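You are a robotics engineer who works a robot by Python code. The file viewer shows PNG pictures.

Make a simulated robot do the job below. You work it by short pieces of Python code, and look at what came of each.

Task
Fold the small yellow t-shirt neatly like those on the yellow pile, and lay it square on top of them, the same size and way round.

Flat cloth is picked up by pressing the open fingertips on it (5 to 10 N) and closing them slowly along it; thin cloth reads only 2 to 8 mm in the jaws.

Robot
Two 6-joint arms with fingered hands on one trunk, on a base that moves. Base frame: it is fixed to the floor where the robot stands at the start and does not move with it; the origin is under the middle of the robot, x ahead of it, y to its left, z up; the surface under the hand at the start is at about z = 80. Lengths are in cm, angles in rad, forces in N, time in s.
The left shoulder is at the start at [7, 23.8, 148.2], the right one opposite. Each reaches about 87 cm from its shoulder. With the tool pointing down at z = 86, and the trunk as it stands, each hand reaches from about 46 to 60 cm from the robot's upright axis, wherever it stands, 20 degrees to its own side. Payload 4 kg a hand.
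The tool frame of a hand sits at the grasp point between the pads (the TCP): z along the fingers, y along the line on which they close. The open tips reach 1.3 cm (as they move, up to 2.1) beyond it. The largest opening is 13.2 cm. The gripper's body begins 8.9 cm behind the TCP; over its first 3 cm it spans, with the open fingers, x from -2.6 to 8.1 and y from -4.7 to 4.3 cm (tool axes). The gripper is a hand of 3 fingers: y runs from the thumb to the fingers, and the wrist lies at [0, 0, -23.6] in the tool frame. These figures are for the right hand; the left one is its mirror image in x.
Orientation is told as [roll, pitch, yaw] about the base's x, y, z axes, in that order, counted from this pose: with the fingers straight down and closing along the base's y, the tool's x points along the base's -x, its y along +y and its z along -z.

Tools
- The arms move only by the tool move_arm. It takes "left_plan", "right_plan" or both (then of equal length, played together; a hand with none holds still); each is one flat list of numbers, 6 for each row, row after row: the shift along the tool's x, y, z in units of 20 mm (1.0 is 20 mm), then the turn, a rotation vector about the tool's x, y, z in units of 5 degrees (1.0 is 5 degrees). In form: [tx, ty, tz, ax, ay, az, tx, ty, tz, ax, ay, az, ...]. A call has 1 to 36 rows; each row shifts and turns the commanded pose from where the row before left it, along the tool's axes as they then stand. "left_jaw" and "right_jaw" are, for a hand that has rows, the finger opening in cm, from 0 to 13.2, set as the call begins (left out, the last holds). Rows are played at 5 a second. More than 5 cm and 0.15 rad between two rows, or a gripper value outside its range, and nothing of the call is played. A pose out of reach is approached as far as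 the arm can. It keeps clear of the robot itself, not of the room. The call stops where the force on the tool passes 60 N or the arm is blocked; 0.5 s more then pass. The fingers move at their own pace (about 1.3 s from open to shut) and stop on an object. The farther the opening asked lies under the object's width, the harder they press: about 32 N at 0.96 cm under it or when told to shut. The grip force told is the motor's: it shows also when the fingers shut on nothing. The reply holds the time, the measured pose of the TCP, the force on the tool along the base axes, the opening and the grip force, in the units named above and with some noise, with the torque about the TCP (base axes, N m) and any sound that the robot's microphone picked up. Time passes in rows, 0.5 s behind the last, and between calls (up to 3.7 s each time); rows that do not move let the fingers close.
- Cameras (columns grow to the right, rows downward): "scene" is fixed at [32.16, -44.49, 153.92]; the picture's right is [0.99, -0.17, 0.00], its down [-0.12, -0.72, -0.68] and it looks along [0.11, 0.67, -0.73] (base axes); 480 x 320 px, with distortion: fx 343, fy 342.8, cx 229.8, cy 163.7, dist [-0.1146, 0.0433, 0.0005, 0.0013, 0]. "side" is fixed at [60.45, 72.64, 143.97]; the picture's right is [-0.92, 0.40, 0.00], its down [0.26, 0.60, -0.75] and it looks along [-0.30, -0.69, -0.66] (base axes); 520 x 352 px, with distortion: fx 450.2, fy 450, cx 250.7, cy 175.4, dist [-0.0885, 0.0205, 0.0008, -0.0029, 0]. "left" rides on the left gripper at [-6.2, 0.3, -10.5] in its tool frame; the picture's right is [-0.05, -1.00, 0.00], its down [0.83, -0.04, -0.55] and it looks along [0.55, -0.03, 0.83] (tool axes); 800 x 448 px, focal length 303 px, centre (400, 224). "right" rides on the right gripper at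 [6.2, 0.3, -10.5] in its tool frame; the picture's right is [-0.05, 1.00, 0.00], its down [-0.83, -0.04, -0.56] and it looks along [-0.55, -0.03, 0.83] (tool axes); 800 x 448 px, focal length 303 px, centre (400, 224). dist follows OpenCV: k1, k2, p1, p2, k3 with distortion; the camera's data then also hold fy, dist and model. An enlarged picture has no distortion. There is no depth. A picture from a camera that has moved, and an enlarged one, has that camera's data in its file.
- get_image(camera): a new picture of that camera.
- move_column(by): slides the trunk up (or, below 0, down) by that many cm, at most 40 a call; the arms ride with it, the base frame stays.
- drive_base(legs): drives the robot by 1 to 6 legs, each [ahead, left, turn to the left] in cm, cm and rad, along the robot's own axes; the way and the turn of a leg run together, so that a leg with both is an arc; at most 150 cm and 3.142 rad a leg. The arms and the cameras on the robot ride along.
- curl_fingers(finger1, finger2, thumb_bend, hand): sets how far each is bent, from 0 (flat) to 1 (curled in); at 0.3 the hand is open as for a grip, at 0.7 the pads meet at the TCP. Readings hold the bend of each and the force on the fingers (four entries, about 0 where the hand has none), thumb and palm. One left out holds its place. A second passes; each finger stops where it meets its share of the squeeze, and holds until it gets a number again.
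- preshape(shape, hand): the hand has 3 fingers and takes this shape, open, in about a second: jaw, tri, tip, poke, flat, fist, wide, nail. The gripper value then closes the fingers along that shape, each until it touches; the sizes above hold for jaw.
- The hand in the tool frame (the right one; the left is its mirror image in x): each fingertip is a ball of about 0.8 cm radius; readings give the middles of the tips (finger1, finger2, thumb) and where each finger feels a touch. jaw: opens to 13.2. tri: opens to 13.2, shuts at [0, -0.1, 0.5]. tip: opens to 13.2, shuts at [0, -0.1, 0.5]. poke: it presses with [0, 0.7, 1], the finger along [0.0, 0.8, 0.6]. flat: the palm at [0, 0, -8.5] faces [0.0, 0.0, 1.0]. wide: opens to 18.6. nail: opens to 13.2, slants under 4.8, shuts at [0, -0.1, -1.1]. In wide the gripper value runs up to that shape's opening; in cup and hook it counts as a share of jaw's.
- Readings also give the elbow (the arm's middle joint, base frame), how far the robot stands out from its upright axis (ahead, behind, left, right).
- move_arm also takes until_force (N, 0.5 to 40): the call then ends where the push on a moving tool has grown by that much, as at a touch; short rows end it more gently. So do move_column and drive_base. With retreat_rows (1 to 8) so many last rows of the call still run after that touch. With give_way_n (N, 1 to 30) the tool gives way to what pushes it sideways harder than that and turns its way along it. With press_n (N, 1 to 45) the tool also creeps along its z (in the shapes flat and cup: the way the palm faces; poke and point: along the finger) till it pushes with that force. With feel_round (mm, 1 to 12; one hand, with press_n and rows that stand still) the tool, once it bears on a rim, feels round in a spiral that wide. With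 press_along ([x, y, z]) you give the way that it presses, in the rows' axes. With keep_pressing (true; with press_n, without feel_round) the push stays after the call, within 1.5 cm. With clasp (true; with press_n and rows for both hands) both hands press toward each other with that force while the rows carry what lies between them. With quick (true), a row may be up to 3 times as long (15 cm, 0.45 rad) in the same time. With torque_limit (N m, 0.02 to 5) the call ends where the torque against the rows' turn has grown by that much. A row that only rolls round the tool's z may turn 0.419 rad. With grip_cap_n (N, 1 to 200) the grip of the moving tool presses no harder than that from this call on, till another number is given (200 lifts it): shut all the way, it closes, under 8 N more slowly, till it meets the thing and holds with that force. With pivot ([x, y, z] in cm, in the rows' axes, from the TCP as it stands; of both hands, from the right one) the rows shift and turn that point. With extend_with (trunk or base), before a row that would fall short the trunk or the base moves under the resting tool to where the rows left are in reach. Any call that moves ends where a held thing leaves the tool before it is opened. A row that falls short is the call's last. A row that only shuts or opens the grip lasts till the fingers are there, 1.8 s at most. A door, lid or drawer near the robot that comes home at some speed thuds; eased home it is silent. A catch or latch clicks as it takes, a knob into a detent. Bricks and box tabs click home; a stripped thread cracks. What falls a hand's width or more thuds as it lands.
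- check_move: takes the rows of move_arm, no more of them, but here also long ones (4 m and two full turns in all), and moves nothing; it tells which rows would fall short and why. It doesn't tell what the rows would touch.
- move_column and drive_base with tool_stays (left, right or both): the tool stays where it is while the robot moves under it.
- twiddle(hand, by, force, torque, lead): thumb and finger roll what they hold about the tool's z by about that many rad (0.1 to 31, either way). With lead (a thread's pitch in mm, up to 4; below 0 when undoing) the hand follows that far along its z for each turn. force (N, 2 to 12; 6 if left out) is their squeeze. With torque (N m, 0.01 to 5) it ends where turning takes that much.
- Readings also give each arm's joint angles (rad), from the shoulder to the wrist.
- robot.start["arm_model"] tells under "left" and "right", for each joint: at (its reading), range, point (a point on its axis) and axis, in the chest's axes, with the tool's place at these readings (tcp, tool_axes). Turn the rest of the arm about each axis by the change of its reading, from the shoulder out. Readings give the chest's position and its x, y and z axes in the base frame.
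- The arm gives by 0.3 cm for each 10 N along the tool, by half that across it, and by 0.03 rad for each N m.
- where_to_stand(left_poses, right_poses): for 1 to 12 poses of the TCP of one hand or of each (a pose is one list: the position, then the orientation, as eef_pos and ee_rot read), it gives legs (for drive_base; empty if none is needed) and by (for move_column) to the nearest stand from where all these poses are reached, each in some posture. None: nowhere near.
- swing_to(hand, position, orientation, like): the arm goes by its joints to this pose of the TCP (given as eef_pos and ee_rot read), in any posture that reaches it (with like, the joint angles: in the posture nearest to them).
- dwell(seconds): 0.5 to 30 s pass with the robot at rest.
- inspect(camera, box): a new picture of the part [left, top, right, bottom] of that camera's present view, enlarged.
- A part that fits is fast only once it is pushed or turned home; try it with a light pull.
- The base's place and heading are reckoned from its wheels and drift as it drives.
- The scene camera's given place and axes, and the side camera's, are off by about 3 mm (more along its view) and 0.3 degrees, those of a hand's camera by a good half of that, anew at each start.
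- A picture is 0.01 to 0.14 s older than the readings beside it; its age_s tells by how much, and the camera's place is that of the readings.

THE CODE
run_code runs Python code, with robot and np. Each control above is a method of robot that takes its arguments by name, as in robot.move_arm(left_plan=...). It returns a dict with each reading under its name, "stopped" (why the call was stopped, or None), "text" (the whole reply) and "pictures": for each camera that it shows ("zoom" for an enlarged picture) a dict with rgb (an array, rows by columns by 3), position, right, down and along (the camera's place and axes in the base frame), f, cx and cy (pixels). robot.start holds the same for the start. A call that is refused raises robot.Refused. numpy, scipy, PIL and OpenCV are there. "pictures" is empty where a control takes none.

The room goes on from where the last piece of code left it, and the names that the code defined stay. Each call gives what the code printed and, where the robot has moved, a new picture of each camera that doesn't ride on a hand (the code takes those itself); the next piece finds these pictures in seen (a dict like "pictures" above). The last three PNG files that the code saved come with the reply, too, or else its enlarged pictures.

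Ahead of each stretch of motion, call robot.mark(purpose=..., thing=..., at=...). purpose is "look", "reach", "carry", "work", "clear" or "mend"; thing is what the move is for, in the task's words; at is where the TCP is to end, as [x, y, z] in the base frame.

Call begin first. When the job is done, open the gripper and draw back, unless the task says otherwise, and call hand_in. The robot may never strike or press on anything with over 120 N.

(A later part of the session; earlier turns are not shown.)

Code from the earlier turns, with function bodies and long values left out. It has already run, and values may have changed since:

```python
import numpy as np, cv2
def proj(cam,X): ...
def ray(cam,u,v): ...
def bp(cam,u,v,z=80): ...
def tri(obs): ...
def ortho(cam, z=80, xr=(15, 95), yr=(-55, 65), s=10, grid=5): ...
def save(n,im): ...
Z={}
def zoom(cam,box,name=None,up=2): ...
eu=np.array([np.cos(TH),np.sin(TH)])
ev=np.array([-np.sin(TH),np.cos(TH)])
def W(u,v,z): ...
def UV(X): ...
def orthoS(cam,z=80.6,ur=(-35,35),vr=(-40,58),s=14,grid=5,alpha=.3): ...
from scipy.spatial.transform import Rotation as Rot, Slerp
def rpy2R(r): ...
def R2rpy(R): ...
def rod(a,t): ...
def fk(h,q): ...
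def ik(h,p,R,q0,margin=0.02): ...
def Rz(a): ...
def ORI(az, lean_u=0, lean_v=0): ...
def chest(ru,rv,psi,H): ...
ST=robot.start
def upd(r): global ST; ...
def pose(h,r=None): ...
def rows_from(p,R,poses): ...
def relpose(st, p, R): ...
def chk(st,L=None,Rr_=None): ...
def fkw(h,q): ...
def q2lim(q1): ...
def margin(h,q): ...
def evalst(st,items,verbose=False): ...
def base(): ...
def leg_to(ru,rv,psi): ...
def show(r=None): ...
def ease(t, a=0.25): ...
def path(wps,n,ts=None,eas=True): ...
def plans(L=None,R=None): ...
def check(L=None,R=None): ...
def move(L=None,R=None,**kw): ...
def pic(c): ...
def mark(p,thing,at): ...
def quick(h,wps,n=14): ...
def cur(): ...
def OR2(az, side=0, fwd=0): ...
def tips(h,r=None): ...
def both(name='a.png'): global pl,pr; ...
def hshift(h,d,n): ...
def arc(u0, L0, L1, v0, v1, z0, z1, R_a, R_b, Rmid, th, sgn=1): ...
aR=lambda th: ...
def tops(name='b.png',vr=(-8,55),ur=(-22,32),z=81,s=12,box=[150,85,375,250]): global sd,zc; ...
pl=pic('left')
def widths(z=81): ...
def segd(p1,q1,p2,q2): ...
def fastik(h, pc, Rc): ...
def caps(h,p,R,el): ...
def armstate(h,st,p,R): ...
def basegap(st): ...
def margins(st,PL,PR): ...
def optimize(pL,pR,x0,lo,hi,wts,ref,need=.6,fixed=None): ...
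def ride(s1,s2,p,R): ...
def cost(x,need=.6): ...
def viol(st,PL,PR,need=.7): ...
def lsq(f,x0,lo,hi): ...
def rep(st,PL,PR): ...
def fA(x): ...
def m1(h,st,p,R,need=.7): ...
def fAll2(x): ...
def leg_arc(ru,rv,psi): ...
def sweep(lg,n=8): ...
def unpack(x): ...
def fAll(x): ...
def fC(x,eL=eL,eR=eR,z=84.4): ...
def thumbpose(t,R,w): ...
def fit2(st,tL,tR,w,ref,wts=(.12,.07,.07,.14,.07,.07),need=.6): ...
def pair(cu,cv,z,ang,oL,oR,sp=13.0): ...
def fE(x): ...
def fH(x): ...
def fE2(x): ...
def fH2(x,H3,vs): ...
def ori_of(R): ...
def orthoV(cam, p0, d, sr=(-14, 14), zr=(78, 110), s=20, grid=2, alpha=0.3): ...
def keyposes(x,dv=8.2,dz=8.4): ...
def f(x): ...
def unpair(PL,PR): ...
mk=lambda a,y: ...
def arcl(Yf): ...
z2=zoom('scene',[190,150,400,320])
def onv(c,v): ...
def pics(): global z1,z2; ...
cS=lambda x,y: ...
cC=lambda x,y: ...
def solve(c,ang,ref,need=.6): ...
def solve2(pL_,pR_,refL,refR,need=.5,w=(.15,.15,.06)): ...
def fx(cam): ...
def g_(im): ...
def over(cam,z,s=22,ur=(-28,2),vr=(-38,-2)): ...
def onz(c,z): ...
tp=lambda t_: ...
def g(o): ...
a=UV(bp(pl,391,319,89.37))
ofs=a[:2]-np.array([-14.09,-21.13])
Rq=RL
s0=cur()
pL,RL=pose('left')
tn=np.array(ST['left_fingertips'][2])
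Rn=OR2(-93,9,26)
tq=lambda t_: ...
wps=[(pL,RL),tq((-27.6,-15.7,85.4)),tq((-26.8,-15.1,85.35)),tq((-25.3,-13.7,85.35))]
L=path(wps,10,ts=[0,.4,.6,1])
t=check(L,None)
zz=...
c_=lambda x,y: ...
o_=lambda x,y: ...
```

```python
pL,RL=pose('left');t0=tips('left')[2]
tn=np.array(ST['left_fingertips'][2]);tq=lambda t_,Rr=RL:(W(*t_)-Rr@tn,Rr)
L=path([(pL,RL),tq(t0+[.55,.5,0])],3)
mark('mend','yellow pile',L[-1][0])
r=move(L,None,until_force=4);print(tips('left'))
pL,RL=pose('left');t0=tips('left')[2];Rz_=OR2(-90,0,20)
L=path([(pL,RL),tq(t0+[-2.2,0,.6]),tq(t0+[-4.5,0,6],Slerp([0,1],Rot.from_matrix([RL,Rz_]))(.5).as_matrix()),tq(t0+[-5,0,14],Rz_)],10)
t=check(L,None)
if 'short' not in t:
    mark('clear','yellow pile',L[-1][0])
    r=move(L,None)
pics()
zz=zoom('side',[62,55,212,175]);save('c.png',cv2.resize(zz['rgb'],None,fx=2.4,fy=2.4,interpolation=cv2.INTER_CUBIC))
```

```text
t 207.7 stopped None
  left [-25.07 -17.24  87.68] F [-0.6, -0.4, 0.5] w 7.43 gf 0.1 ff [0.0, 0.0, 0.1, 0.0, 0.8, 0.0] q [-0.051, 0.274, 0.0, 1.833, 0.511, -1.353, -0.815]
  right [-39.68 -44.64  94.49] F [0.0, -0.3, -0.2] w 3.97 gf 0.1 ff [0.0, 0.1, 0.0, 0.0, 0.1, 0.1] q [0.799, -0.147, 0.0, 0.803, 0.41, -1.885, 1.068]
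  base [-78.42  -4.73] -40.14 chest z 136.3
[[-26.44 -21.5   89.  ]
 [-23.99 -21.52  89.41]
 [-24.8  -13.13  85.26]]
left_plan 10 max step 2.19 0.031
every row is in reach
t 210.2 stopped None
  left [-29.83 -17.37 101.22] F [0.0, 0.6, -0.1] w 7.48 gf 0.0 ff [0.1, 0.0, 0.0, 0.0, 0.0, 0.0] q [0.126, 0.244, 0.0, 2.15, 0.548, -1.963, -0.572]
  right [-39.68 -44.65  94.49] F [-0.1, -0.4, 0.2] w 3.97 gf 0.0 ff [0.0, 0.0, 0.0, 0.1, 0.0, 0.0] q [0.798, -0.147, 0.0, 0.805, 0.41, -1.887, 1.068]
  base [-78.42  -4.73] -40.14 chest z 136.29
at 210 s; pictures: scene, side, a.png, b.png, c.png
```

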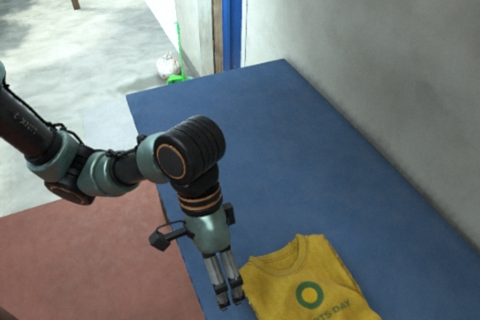

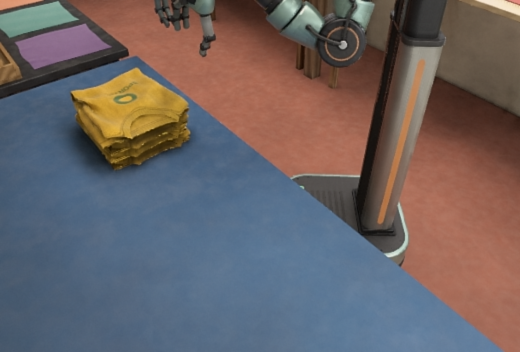

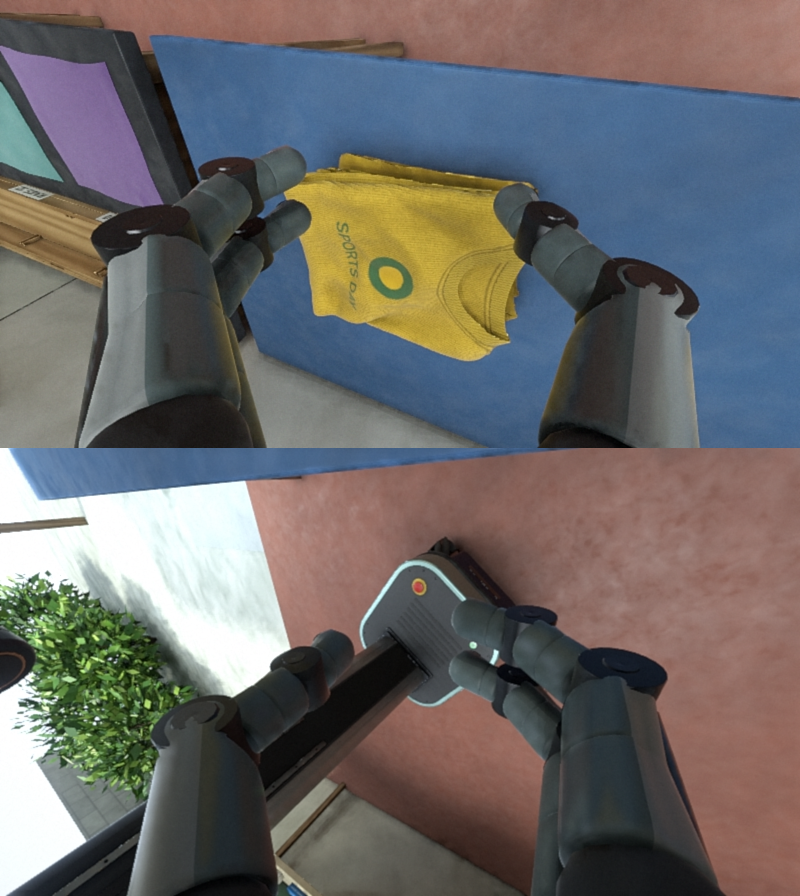

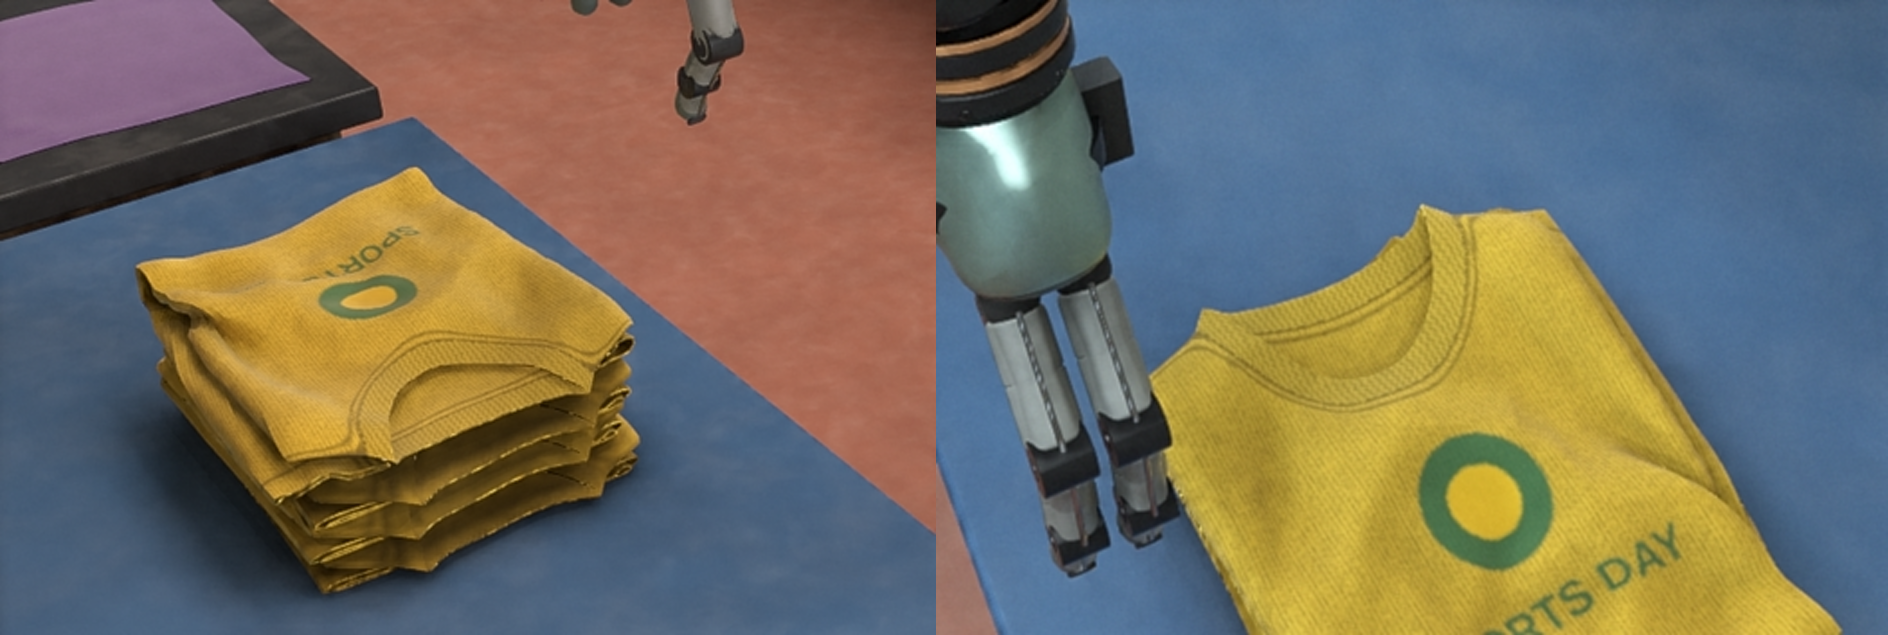

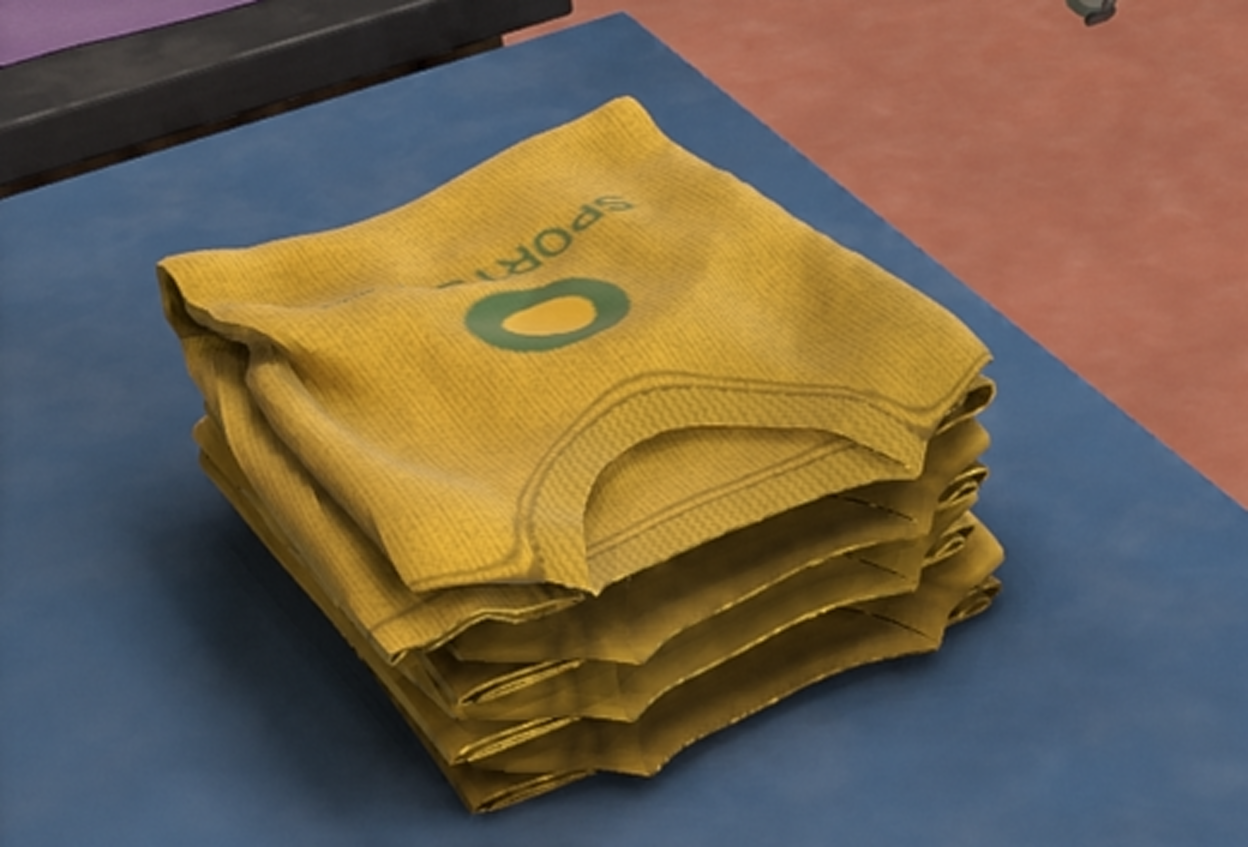

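```python
c_=lambda x,y:(zz,x/2.4,y/2.4)
print('pile top: far collar',onz(c_(636,664),85.3),'far tube',onz(c_(459,705),84.4),'near tube',onz(c_(986,472),84.4))
off=np.r_[ofs[0]*eu+ofs[1]*ev,0];plf=fx(pl)
for nm,obs in (('near collar',[c_(919,475),cC(1202,309)]),('far collar',[c_(597,595),cC(1424,206),(plf,509,342)]),('far fold',[c_(159,263),(plf,314,315)]),('near fold',[c_(624,97),(plf,284,185)]),('ring',[c_(548,314),cC(1485,502),(plf,391,278)]),('hem corner',[c_(394,662),cC(1545,211)])):
    X,e=tri(obs);print(nm,np.round(UV(X),2),np.round(e,2))
print('near shoulder',onz(c_(990,357),88.7),'far shoulder',onz(c_(412,588),88.0))
for p in ((394,662),(340,605),(280,520),(225,440),(195,370)): print(p,[onz(c_(*p),z).tolist() for z in (86,86.5,87)])
zl=zoom('left',[250,130,570,380])
save('a.png',np.hstack([over(fx(zl),88.7),over(z2,88.3),]))
save('b.png',over(zz,88.7))
```

```text
pile top: far collar [-9.1 -6.7 85.3] far tube [-4.2 -9.3 84.4] near tube [-23.8 -10.5  84.4]
near collar [-19.74  -7.72  87.39] [0.16 0.16]
far collar [-8.11 -7.44 88.15] [0.53 0.28 0.3 ]
far fold [ -4.03 -30.59  90.24] [0.26 0.26]
near fold [-21.94 -32.1   89.94] [0.07 0.07]
ring [-13.37 -20.88  89.37] [0.23 0.17 0.08]
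hem corner [-2.38 -9.3  86.97] [0.32 0.32]
near shoulder [-24.4 -10.5  88.7] far shoulder [ -4.2 -10.8  88. ]
(394, 662) [[-3.0, -10.4, 86.0], [-2.8, -9.7, 86.5], [-2.6, -9.0, 87.0]]
(340, 605) [[-2.8, -14.1, 86.0], [-2.6, -13.4, 86.5], [-2.4, -12.7, 87.0]]
(280, 520) [[-3.1, -19.7, 86.0], [-2.9, -18.9, 86.5], [-2.7, -18.2, 87.0]]
(225, 440) [[-3.4, -25.3, 86.0], [-3.2, -24.4, 86.5], [-3.0, -23.6, 87.0]]
(195, 370) [[-4.1, -30.1, 86.0], [-3.9, -29.2, 86.5], [-3.8, -28.4, 87.0]]
at 210 s; pictures: a.png, b.png
```

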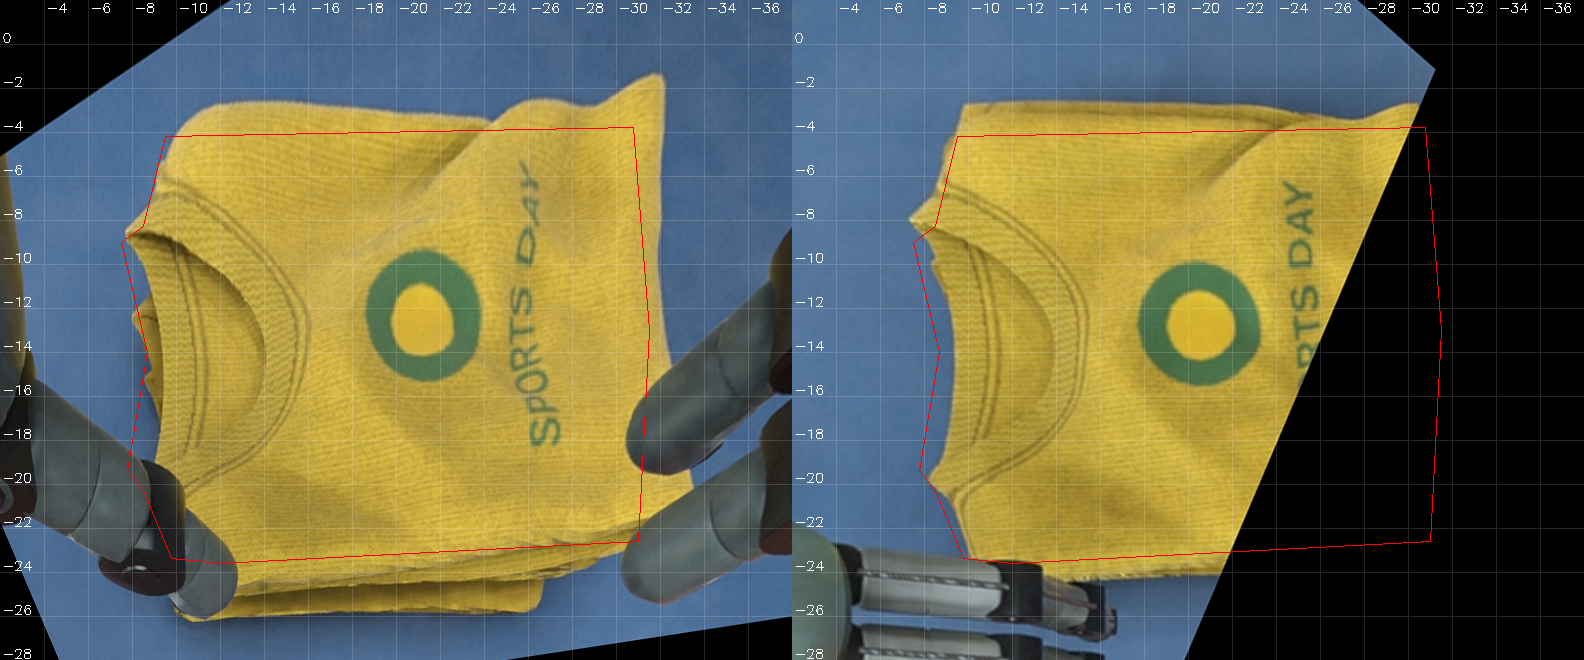

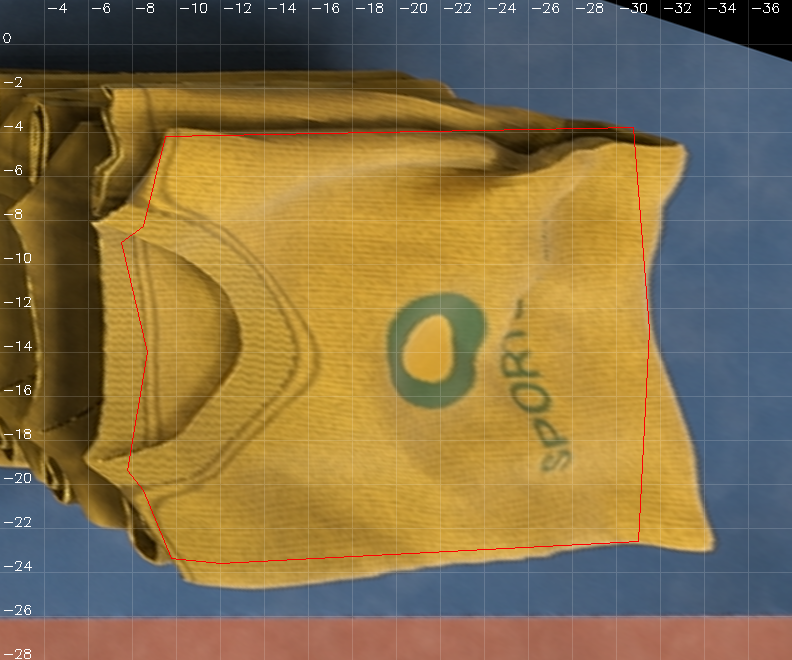

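Request:
hand_in()

```text
Handed in.
```

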